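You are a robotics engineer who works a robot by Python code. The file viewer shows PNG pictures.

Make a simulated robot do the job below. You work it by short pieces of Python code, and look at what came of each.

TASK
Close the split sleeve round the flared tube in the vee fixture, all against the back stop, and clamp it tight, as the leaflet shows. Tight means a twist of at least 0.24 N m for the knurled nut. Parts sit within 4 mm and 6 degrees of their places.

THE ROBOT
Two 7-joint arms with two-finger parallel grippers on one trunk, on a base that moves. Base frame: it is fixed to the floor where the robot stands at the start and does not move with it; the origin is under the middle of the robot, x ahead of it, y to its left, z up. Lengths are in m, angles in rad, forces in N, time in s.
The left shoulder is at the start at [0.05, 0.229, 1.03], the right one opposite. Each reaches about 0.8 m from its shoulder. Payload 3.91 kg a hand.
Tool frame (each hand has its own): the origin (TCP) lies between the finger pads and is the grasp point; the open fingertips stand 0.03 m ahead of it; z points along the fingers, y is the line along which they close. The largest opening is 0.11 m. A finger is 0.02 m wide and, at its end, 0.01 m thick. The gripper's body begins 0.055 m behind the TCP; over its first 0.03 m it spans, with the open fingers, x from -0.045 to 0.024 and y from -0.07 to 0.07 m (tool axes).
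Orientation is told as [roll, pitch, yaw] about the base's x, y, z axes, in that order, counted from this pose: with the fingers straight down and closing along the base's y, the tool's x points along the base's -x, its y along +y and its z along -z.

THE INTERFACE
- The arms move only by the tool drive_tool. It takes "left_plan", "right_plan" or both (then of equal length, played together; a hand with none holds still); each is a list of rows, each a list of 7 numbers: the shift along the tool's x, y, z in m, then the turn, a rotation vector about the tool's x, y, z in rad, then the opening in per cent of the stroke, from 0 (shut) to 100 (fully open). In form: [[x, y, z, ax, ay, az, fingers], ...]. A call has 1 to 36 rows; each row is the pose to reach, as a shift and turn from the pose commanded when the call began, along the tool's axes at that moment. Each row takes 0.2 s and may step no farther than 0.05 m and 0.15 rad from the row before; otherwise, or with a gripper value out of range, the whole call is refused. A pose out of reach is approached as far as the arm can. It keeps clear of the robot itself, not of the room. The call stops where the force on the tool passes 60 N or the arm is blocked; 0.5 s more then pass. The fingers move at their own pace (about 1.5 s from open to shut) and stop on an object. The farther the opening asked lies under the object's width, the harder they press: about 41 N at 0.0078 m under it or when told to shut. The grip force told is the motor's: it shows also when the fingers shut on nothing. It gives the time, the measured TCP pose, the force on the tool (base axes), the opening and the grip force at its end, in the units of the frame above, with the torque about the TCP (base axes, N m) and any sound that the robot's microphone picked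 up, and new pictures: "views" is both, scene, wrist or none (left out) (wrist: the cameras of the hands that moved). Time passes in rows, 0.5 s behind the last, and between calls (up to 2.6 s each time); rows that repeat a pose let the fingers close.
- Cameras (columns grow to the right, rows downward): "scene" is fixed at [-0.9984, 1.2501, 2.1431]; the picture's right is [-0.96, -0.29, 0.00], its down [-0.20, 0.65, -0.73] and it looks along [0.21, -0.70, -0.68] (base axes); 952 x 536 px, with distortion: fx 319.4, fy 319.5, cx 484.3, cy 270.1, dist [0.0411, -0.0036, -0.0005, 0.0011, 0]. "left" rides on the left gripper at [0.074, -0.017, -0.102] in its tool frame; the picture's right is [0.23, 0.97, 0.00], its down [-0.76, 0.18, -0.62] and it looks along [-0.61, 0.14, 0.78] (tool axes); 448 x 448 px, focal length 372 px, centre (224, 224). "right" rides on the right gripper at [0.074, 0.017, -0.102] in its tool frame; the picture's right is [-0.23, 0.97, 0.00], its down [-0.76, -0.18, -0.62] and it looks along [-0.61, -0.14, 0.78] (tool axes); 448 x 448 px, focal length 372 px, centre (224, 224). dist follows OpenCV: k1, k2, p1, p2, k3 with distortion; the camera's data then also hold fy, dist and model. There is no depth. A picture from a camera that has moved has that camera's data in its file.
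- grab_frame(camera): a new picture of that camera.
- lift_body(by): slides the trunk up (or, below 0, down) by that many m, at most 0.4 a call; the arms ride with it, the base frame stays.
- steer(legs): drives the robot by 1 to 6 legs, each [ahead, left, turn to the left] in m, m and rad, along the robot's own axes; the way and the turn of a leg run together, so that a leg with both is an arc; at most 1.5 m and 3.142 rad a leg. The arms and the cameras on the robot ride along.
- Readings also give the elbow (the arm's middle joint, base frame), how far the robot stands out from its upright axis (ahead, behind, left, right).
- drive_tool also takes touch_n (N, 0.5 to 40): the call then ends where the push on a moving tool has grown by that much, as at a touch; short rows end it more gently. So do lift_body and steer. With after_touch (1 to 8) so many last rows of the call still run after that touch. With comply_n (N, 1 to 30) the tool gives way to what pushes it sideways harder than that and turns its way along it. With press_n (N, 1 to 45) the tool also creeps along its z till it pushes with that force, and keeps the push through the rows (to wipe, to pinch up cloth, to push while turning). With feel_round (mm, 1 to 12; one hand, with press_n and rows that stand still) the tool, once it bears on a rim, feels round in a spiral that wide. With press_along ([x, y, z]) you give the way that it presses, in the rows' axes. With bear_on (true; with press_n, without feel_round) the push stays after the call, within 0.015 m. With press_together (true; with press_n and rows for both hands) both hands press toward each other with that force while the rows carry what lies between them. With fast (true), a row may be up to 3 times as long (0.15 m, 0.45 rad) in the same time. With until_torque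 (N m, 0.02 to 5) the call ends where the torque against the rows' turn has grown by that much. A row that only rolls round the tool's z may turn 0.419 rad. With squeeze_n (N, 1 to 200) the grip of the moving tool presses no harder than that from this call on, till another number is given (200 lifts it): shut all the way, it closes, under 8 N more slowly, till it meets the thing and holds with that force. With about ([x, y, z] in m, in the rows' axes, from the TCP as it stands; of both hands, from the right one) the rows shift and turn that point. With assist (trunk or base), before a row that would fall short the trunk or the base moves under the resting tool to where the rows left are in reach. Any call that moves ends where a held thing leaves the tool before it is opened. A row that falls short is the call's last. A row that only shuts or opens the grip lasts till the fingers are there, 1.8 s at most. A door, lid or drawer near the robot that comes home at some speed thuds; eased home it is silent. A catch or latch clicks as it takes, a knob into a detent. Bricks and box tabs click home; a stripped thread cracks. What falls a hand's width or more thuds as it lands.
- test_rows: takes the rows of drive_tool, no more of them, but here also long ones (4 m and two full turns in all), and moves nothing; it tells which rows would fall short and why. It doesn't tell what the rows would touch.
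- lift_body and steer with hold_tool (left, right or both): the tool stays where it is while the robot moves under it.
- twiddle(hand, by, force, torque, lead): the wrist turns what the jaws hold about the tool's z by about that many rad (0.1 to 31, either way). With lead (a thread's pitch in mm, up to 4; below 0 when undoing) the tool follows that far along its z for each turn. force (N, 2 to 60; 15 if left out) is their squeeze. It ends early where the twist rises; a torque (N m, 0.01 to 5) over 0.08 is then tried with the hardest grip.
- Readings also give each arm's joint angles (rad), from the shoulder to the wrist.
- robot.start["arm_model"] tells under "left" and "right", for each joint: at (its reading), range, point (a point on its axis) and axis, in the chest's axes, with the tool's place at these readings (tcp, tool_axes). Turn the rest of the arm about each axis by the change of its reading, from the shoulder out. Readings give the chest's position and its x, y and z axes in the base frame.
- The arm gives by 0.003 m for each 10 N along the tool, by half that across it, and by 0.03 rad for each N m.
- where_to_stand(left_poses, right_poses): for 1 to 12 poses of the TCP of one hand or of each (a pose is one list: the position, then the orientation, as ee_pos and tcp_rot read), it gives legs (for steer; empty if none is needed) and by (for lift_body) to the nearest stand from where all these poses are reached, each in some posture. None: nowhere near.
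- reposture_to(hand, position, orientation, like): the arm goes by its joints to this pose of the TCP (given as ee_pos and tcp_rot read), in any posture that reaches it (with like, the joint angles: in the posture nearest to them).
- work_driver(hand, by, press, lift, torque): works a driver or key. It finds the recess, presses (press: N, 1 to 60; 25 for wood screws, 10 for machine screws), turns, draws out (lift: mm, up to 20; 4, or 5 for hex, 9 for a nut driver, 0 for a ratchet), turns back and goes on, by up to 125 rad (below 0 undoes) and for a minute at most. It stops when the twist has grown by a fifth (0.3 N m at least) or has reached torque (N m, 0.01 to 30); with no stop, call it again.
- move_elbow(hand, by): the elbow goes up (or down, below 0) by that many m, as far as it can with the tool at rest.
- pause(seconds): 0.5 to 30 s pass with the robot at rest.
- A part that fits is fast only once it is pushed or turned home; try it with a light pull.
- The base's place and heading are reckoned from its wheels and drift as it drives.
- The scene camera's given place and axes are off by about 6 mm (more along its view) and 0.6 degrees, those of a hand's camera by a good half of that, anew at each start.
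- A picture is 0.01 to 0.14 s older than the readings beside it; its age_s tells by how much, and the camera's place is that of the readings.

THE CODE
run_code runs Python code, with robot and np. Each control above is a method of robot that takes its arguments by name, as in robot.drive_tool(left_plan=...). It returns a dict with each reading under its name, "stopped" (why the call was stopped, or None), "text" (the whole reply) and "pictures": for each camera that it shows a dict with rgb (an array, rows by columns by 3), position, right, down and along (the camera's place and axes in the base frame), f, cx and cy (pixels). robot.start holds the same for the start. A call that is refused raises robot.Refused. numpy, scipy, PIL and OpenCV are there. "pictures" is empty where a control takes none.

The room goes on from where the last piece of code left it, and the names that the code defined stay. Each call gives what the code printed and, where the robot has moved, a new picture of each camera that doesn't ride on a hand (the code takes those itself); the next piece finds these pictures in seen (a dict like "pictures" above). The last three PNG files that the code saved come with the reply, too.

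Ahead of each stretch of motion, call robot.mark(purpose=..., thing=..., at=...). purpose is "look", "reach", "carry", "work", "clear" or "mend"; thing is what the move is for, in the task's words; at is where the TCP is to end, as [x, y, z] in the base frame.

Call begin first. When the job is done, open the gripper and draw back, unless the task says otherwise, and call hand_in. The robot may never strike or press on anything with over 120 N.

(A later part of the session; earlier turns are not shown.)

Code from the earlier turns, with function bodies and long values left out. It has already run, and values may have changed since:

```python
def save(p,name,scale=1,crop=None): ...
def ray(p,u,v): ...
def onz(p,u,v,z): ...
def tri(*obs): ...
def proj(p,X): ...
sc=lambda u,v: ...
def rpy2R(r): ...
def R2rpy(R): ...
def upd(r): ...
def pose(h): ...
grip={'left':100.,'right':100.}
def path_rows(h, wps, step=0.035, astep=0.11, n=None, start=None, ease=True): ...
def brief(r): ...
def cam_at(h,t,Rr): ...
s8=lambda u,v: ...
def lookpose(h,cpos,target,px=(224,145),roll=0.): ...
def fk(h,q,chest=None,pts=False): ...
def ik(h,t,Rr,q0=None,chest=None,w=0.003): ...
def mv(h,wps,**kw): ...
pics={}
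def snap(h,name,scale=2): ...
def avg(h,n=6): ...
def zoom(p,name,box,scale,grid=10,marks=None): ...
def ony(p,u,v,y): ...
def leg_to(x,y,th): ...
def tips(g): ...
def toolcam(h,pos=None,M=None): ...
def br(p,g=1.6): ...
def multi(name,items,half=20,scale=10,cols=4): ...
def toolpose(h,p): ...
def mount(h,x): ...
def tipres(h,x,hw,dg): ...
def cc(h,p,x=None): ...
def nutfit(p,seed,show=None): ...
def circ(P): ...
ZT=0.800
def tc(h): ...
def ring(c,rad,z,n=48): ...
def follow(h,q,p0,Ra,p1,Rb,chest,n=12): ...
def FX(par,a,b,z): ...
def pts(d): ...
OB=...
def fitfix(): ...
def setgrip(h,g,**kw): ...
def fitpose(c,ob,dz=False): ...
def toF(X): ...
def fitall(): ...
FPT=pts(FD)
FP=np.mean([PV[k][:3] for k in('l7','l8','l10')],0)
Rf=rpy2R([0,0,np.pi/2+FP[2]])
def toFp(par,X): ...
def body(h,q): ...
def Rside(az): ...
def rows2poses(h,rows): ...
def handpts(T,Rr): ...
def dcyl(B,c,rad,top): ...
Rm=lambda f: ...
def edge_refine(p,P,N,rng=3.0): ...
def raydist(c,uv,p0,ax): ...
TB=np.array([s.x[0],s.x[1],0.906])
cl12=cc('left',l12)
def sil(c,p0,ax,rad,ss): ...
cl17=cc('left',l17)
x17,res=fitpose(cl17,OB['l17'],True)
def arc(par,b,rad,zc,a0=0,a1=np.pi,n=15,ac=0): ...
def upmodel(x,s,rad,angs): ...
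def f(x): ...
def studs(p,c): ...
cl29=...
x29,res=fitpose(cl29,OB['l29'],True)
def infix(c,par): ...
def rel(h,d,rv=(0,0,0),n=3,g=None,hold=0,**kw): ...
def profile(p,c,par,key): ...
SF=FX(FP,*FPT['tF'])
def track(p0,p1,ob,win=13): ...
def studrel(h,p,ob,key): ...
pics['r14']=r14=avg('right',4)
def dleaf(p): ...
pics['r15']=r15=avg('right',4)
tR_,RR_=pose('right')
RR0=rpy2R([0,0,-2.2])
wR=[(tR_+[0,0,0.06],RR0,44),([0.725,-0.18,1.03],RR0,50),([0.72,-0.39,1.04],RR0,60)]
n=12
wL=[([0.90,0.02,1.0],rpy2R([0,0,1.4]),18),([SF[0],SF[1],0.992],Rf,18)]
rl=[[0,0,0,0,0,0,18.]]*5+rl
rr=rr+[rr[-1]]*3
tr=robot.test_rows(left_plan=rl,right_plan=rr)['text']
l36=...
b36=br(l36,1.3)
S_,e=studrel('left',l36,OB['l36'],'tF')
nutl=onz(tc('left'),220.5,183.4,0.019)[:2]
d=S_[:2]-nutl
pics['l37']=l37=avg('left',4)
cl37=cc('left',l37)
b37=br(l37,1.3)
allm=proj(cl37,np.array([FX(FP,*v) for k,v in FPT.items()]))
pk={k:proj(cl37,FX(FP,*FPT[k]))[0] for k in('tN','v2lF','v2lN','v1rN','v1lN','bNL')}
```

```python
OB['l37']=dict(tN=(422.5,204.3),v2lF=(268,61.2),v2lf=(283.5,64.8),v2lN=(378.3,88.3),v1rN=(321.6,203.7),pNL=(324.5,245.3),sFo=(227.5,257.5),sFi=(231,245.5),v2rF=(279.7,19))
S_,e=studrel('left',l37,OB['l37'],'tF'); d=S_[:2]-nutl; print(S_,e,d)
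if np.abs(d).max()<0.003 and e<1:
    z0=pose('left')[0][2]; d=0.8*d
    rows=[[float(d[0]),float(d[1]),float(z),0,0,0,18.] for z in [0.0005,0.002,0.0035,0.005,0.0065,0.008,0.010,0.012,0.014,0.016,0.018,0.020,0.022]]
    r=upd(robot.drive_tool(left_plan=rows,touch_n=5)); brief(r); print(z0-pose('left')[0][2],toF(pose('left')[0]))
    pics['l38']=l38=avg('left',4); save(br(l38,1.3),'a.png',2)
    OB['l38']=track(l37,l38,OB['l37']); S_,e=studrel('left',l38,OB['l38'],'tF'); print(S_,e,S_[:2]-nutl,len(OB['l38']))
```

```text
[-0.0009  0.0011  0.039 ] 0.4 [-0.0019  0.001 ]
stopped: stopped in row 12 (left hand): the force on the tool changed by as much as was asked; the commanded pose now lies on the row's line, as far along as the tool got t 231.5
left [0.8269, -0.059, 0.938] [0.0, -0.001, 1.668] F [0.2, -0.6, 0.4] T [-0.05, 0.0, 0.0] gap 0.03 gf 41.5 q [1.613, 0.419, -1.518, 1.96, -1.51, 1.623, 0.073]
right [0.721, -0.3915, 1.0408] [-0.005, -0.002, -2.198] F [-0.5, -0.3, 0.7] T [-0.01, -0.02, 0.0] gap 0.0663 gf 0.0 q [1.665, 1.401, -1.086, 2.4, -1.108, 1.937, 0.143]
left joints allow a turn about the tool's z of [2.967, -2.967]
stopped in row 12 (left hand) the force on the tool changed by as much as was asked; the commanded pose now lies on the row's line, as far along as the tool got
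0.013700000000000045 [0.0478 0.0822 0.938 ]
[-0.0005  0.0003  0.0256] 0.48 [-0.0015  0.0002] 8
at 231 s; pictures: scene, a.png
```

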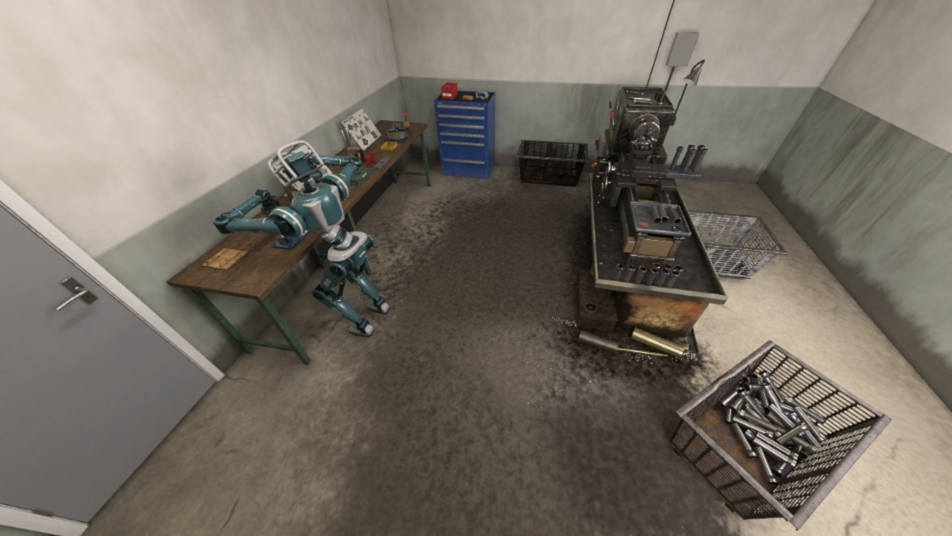

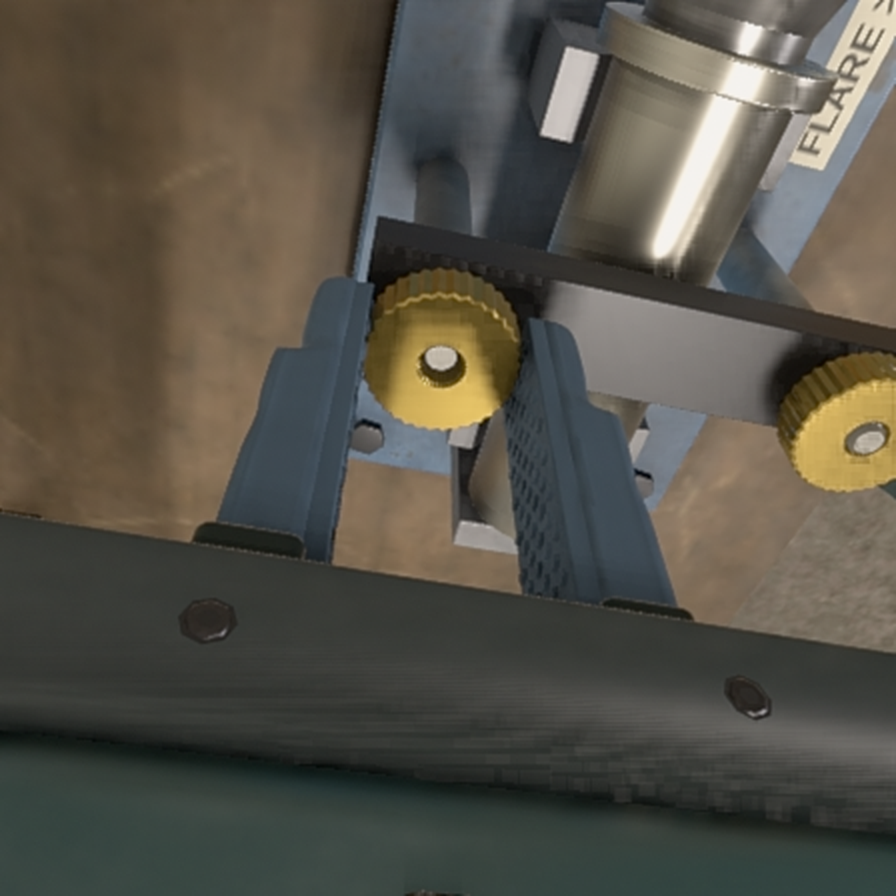

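```python
robot.mark(purpose='work',thing='knurled nut on the far stud',at=[0.827,-0.059,0.932])
rows=[[0,0,0,0,0,0,18.]]+[[0,0,0,0,0,float(k),18.] for k in np.linspace(0.3,2.4,8)]
r=upd(robot.drive_tool(left_plan=rows,press_n=6,until_torque=0.15)); brief(r)
pics['l39']=l39=avg('left',4)
if r['stopped'] is None:
    r=upd(robot.twiddle(hand='left',by=31,force=15,torque=0.35,lead=1.25)); brief(r)
    pics['l40']=l40=avg('left',4); save(br(l40,1.3),'b.png',2)
    multi('a.png',[(br(p,1.3),(220,183)) for p in(l38,l39,l40)],half=25,scale=10,cols=3)
```

```text
stopped: None t 233.7
left [0.8267, -0.0595, 0.9362] [-0.004, -0.003, -0.721] F [1.2, -4.8, 4.6] T [-0.12, 0.04, 0.05] gap 0.03 gf 41.3 q [1.562, 0.417, -1.468, 1.96, -1.541, 1.66, -2.316]
right [0.7209, -0.3918, 1.0407] [-0.005, 0.0, -2.198] F [-0.6, 0.3, -1.2] T [-0.02, 0.0, -0.04] gap 0.0663 gf 0.1 q [1.665, 1.401, -1.086, 2.4, -1.108, 1.937, 0.143]
left joints allow a turn about the tool's z of [0.524, -5.236]
stopped: None t 293.3
left [0.8269, -0.0592, 0.9343] [-0.006, -0.005, -0.913] F [-0.3, 0.3, 0.1] T [-0.03, -0.01, 0.02] gap 0.0477 gf 0.0 q [1.478, 0.41, -1.391, 1.963, -1.593, 1.726, -2.508]
right [0.721, -0.3915, 1.0408] [-0.004, -0.002, -2.198] F [-0.2, 1.0, -0.5] T [-0.02, 0.02, 0.02] gap 0.0663 gf 0.0 q [1.665, 1.401, -1.086, 2.4, -1.108, 1.937, 0.143]
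left_mean force [-0.27, -0.34, -0.16]
right_mean force [0.29, 0.01, -0.1]
fingers rolled 15.882
strokes 6
at 293 s; pictures: scene, b.png, a.png
```

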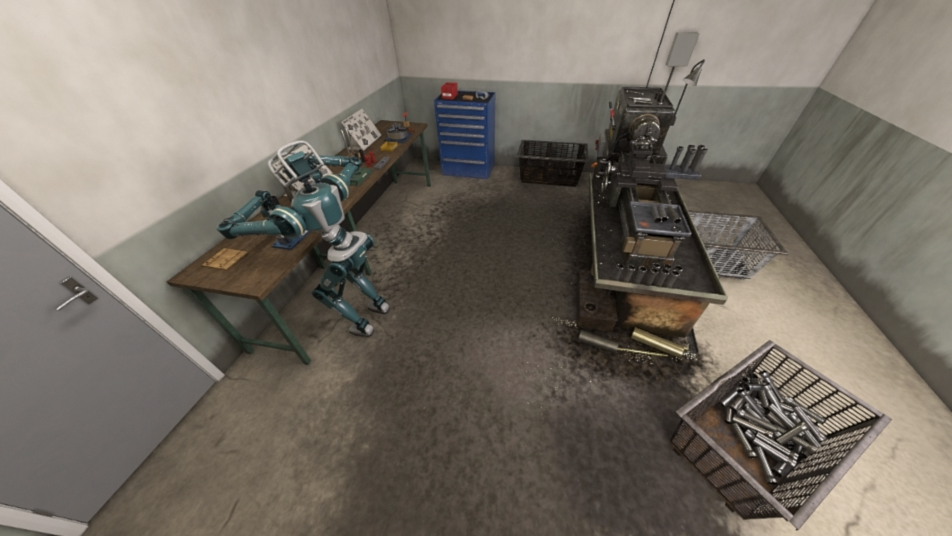

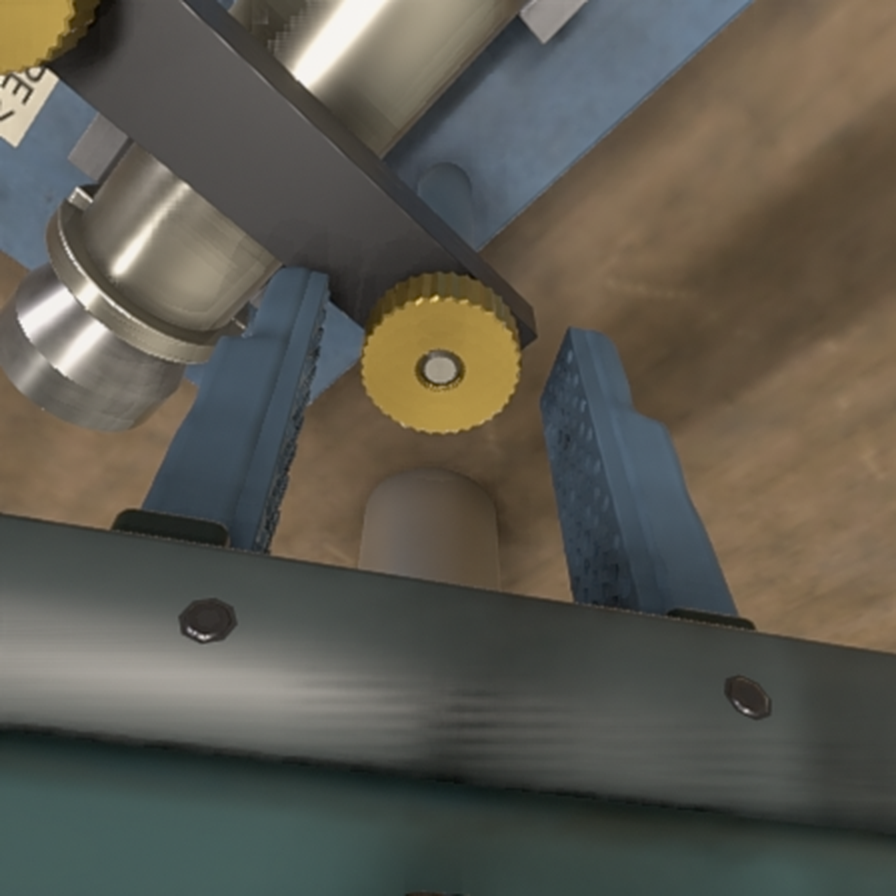

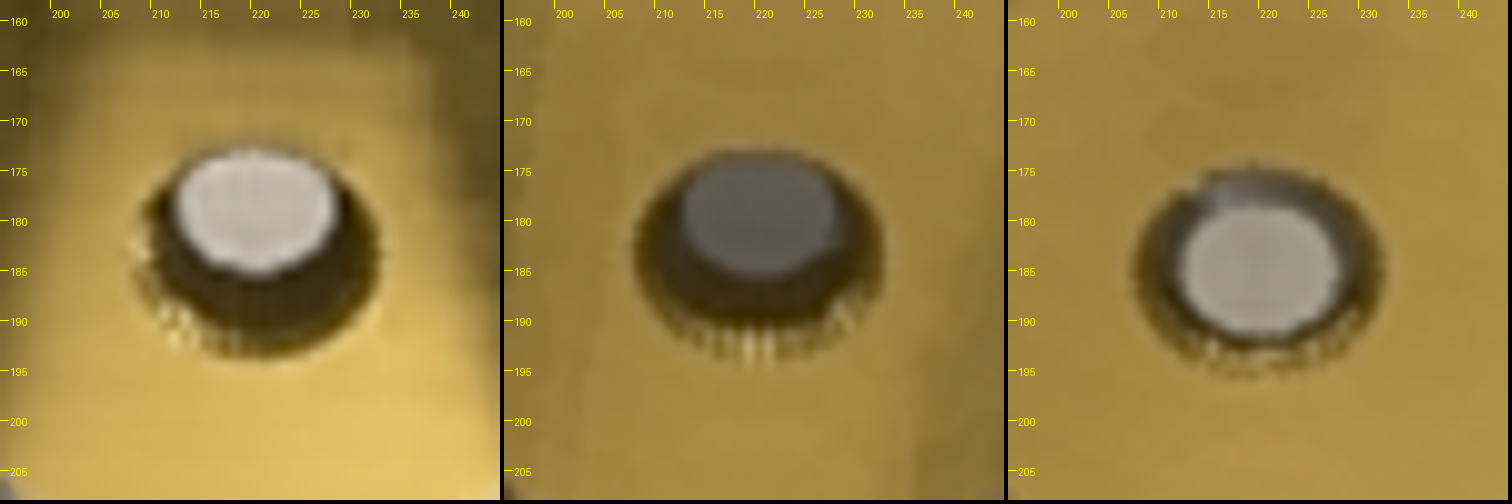

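```python
r=upd(robot.twiddle(hand='left',by=31,force=15,torque=0.35,lead=1.25)); brief(r)
pics['l41']=l41=avg('left',4); save(br(l41,1.3),'b.png',2)
```

```text
stopped: the twist at the wrist rose to the torque asked for t 341.4
left [0.8272, -0.0597, 0.9337] [-0.002, 0.004, -0.612] F [0.4, -0.2, -0.2] T [0.0, 0.03, 0.03] gap 0.0475 gf 0.0 q [1.463, 0.401, -1.379, 1.957, -1.604, 1.745, -2.21]
right [0.721, -0.3915, 1.0408] [-0.004, -0.002, -2.198] F [0.5, 0.2, 0.2] T [-0.02, 0.0, 0.03] gap 0.0663 gf 0.1 q [1.665, 1.401, -1.086, 2.4, -1.108, 1.937, 0.143]
left_mean force [0.19, 0.03, 0.21]
right_mean force [-0.1, -0.07, -0.02]
fingers rolled 8.954
strokes 5
at 341 s; pictures: scene, b.png
```

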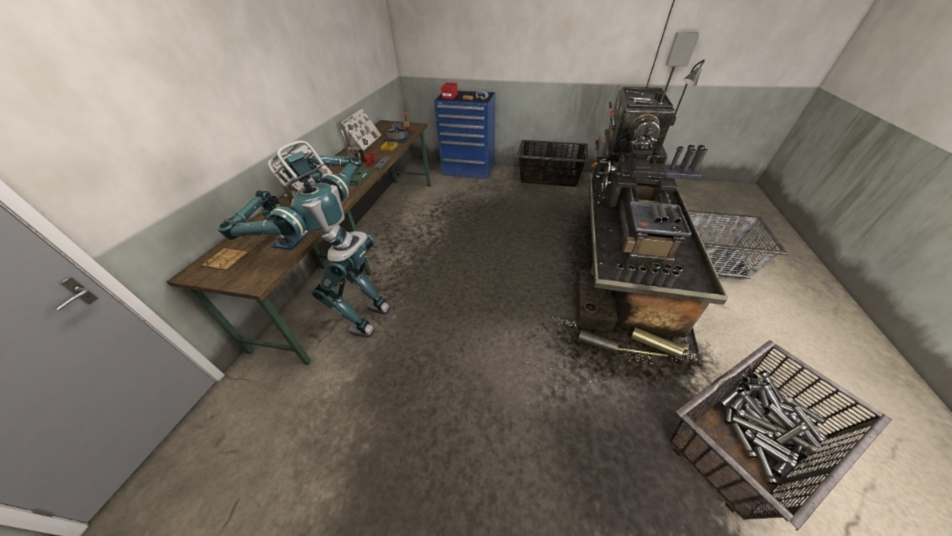

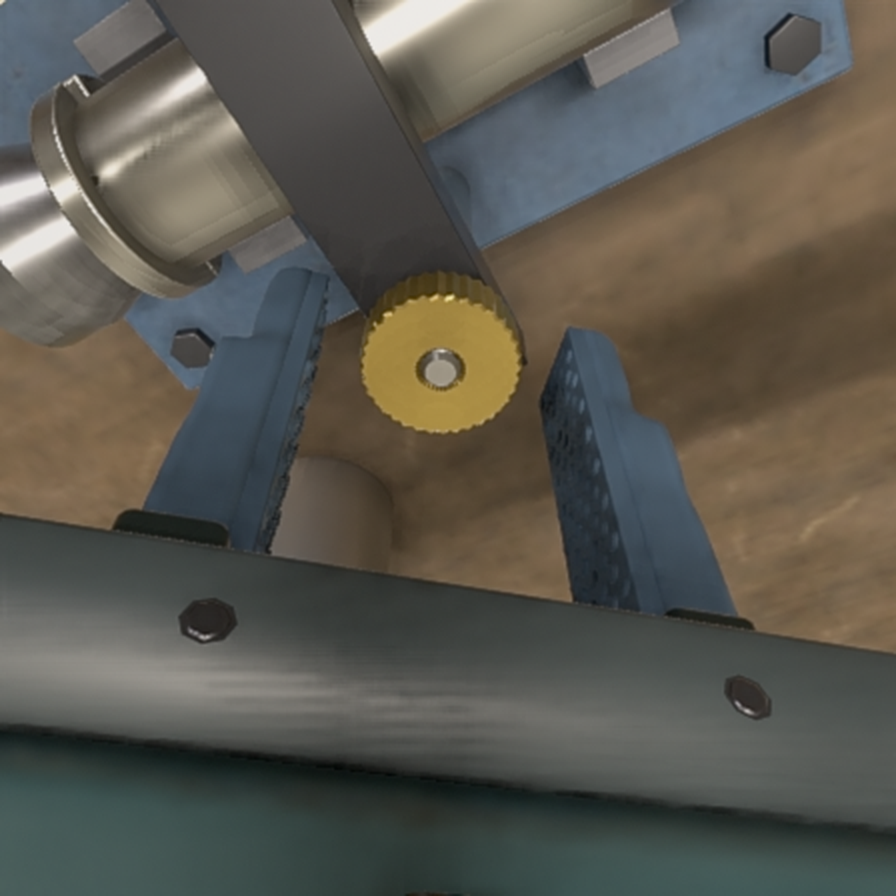

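```python
grip['left']=43.
robot.mark(purpose='clear',thing='clamped sleeve and tube',at=[0.755,0.0,1.09])
t,Rr=pose('left')
wps=[(t+[0,0,0.055],rpy2R([0,0,-0.6]),46),([0.755,0.0,1.09],rpy2R([0,0,-0.35]),80)]
tr=robot.test_rows(left_plan=path_rows('left',wps,step=0.025))['text']; print(tr)
r=mv('left',wps,step=0.025)
pics['l42']=l42=avg('left',6); cl42=cc('left',l42)
save(br(l42,1.3),'b.png',2)
allm=proj(cl42,np.array([FX(FP,*v) for k,v in FPT.items()])); print(allm.min(0),allm.max(0))
zoom(br(l42,1.3),'a.png',(40,0,340,220),5,grid=10,marks=allm)
```

```text
every row is in reach
stopped: None t 343.5
left [0.7569, 0.0014, 1.0898] [-0.002, -0.005, -0.348] F [0.6, -1.5, -1.0] T [-0.01, -0.03, -0.02] gap 0.0886 gf 0.0 q [1.986, 0.609, -1.335, 2.121, -1.026, 1.768, -1.878]
right [0.721, -0.3916, 1.0407] [-0.005, -0.002, -2.198] F [-0.1, -0.2, 0.5] T [-0.01, 0.02, -0.02] gap 0.0663 gf 0.0 q [1.665, 1.4, -1.084, 2.398, -1.108, 1.939, 0.145]
left joints allow a turn about the tool's z of [1.222, -5.585]
[ 84.6997 -45.5837] [286.443  162.1627]
at 343 s; pictures: scene, b.png, a.png
```

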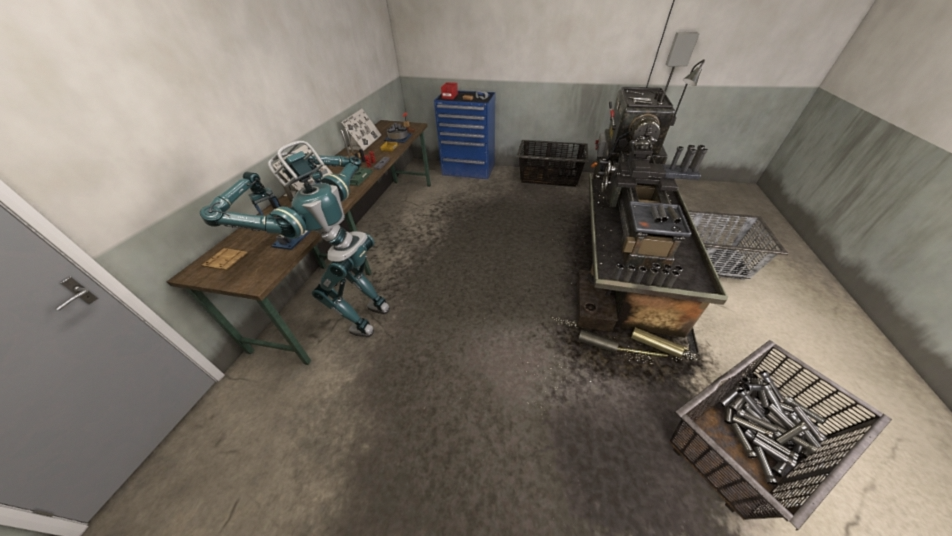

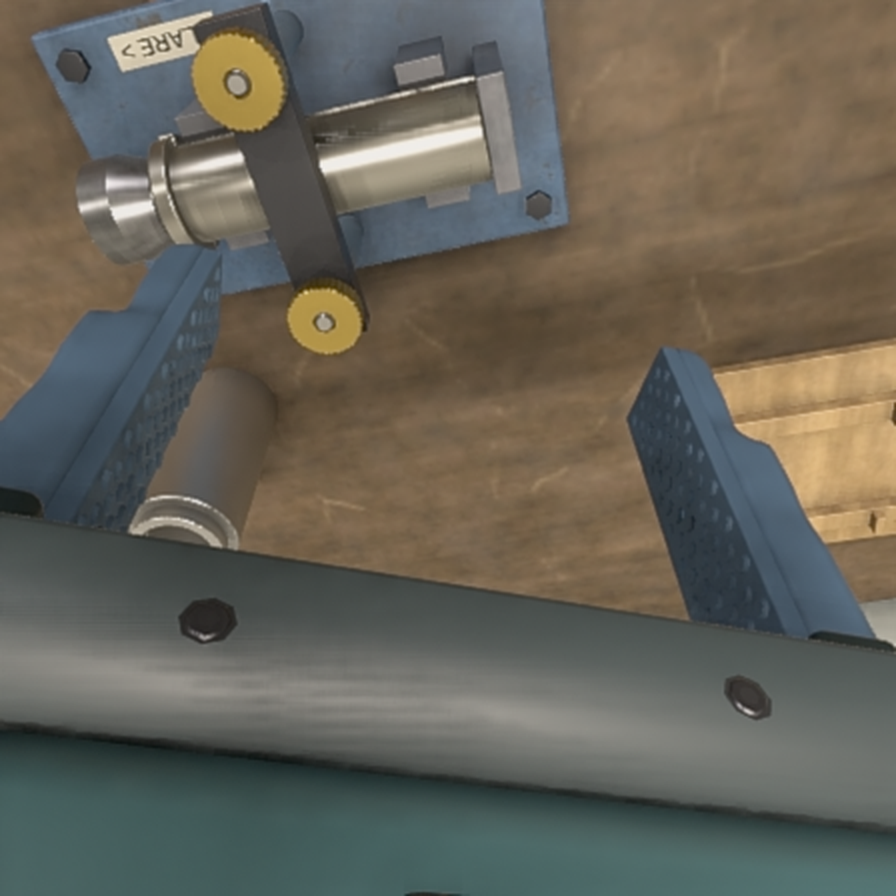

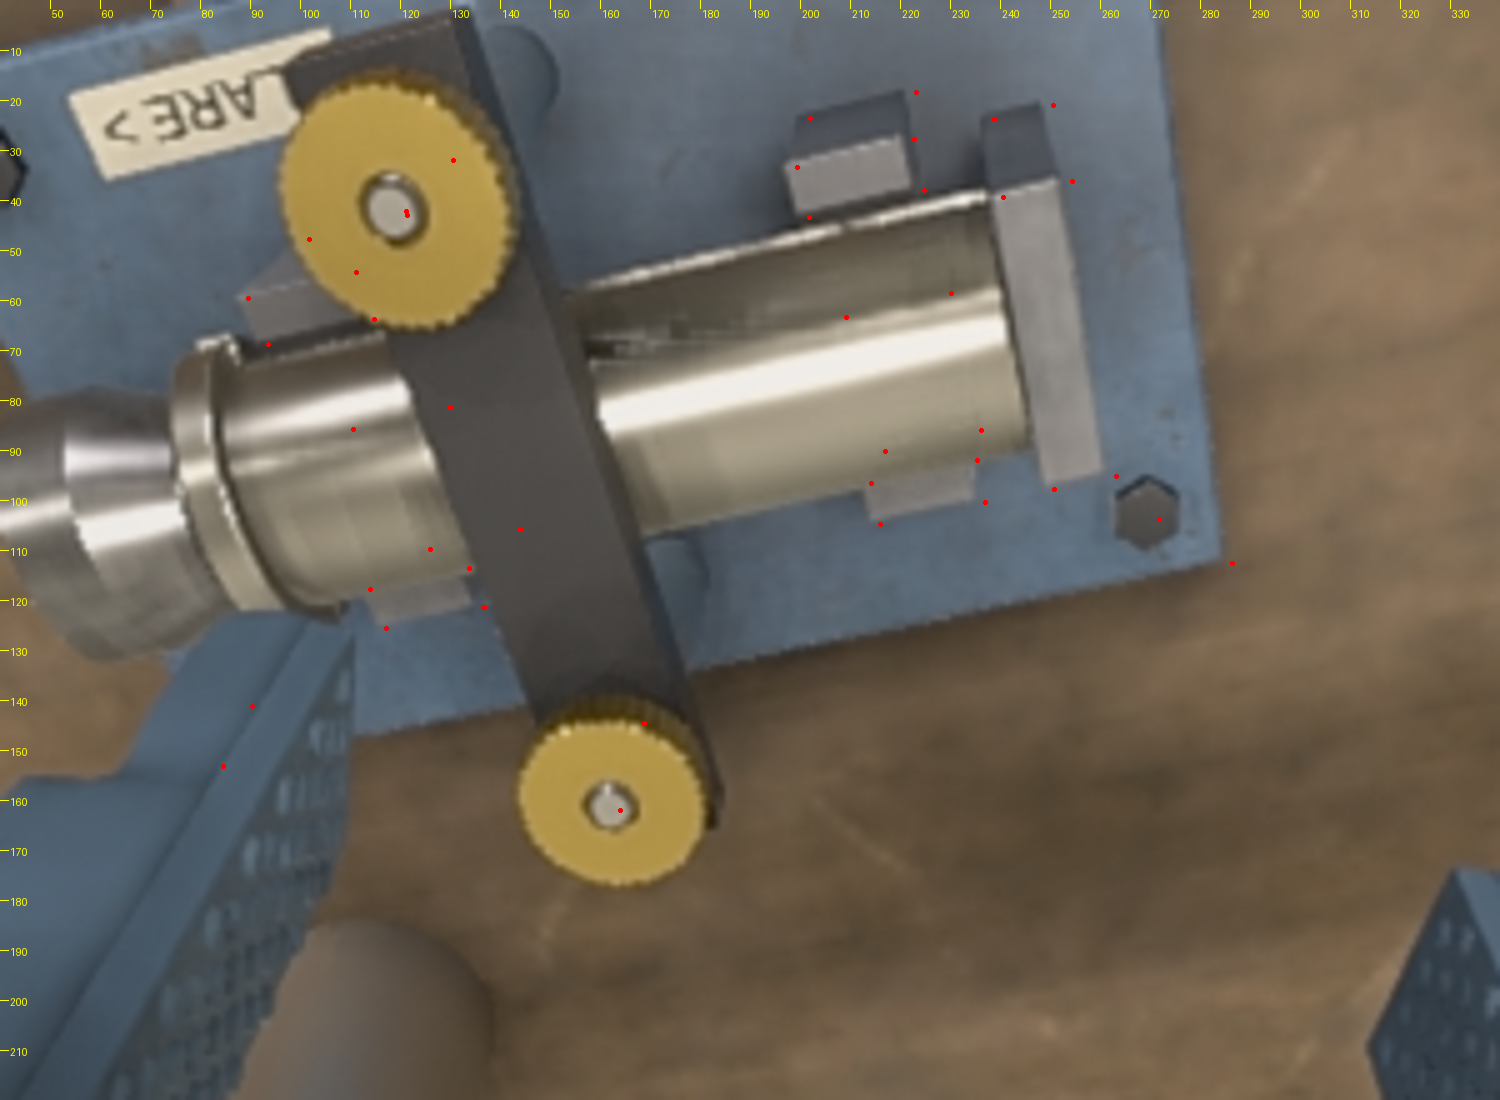

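```python
OB['l42']=dict(tN=(118.3,41.8),tF=(162,161.8),v1rN=(196.7,32.4),v1lN=(220,27),v1rn=(199,42.6),v1ln=(222.2,37),v1rF=(213.8,104.3),v1lF=(235,99.8),sNi=(238,38.8),sNo=(251.6,35.4),sFi=(248.3,97),sFo=(260.8,94.2),bFL=(269.2,103),pFL=(284.3,112),v2rN=(87.5,59),v2rF=(115,125))
x42,res=fitpose(cl42,OB['l42'],True); print(x42,res.std())
F42=infix(cl42,x42); F29=infix(cl29,x29); F17=infix(cl17,x17)
def oncyl(c,uv,p0,ax,rad):
    o,d=ray(c,*uv); ax=np.array(ax,float); oo=(o-p0)-np.dot(o-p0,ax)*ax; dd=d-np.dot(d,ax)*ax
    A=dd@dd;B=2*oo@dd;C=oo@oo-rad**2; s=(-B-np.sqrt(B*B-4*A*C))/(2*A); return o+s*d
A0=np.array([0,0,0.8584])
print('flare shoulder now',oncyl(F42,(53,91),A0,[0,1,0],0.0233),'before',oncyl(F29,(62.5,62),A0,[0,1,0],0.0233))
print('same shoulder on the standing tube',oncyl(cl12,(260,51),TB,[0,0,1],0.0233)[2]-ZT)
print('upper end',oncyl(F42,(241,65),A0,[0,1,0],0.0212),'lower end',onz(F42,237.3,39,0.8567))
multi('a.png',[(br(r15,1.5),(402,58)),(br(r15,1.5),(335,145)),(br(l41,1.5),(105,135)),(br(l41,1.5),(40,45)),(br(l38,1.5),(305,18)),(br(l42,1.5),(238,50))],half=24,scale=10,cols=3)
save(avg('scene'),'b.png',5,(170,110,430,310))
```

```text
[ 0.7703  0.0158  0.1023 -0.0006] 0.19217951509949002
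flare shoulder now [-0.0172  0.1623  0.8741] before [-0.0076  0.1628  0.8804]
same shoulder on the standing tube 0.16019458548934384
upper end [-0.0055  0.0011  0.8789] lower end [-0.0201  0.0008  0.8567]
at 343 s; pictures: a.png, b.png
```

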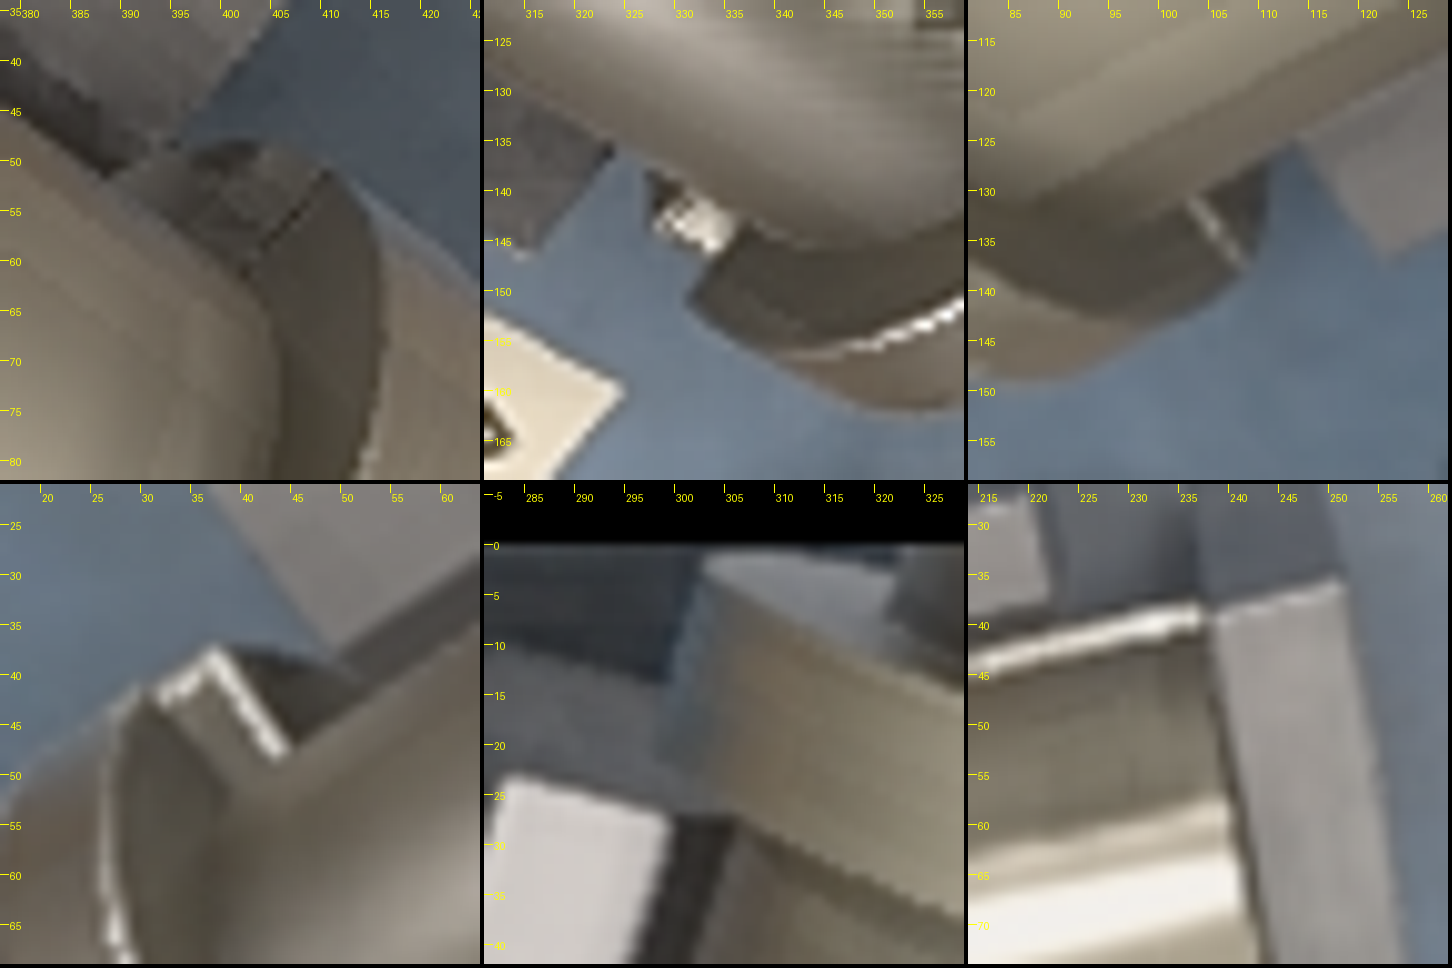

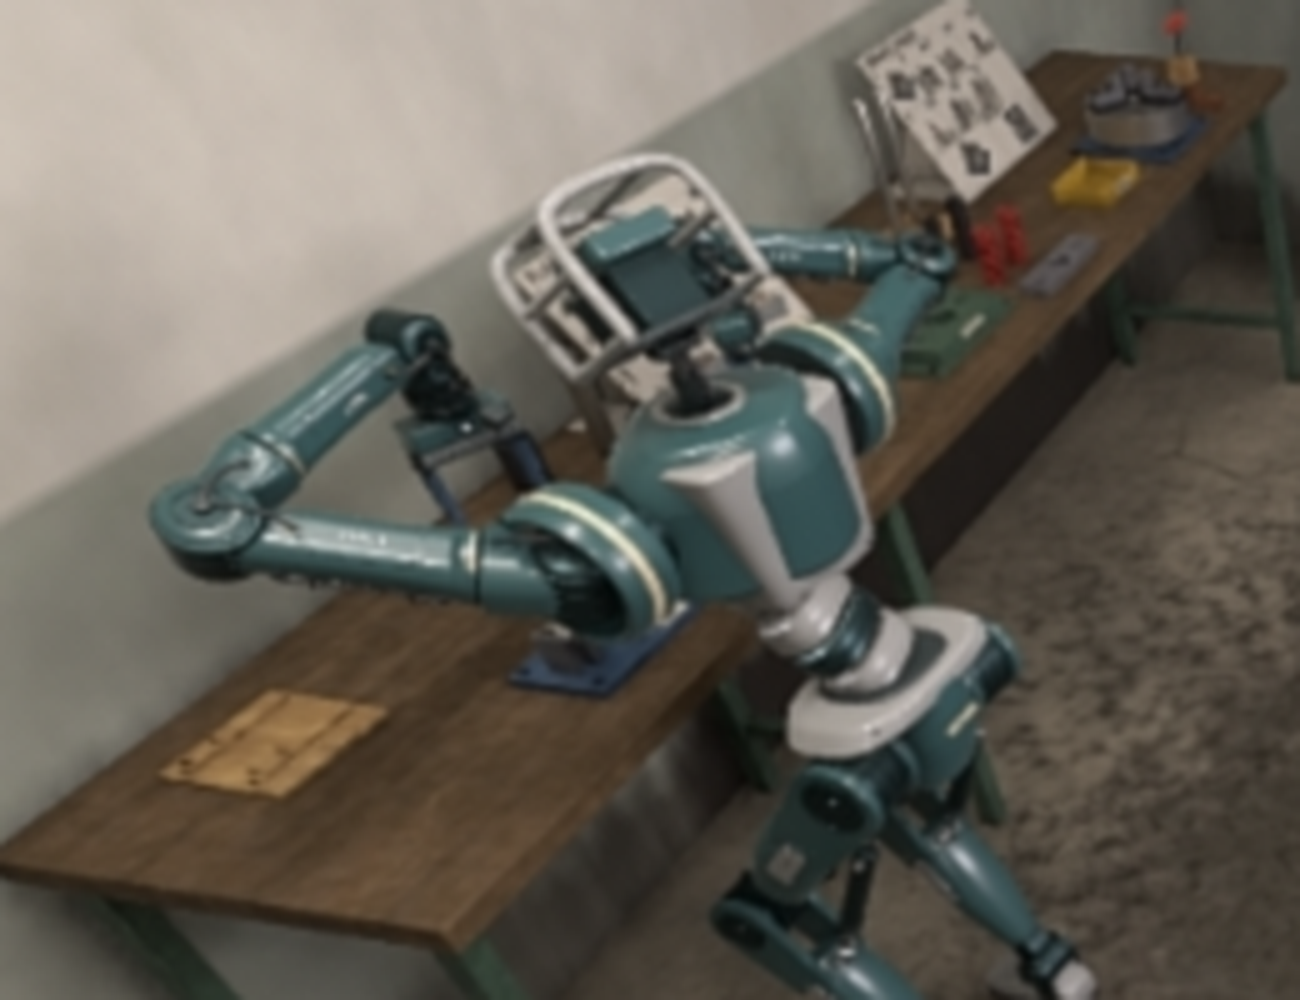

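```python
cl41=cc('left',l41); cr15=cc('right',r15); cl40=cc('left',l40); cr14=cc('right',r14)
def sharp(p,g=1.5,lo=20,hi=190):
    q=br(p,g); q['rgb']=np.clip((q['rgb']-lo)*255/(hi-lo),0,255); return q
zoom(sharp(l41),'a.png',(0,0,170,210),7,grid=10,marks=proj(cl41,np.array([FX(FP,*v) for k,v in FPT.items()])))
zoom(sharp(r15),'b.png',(280,0,448,210),7,grid=10,marks=proj(cr15,np.array([FX(FP,*v) for k,v in FPT.items()])))
multi('c.png',[(sharp(l41),(308,25)),(sharp(l41),(405,24)),(sharp(r15),(115,24)),(sharp(r15),(24,22))],half=36,scale=10,cols=2)
```

```text
at 343 s; pictures: a.png, b.png, c.png
```

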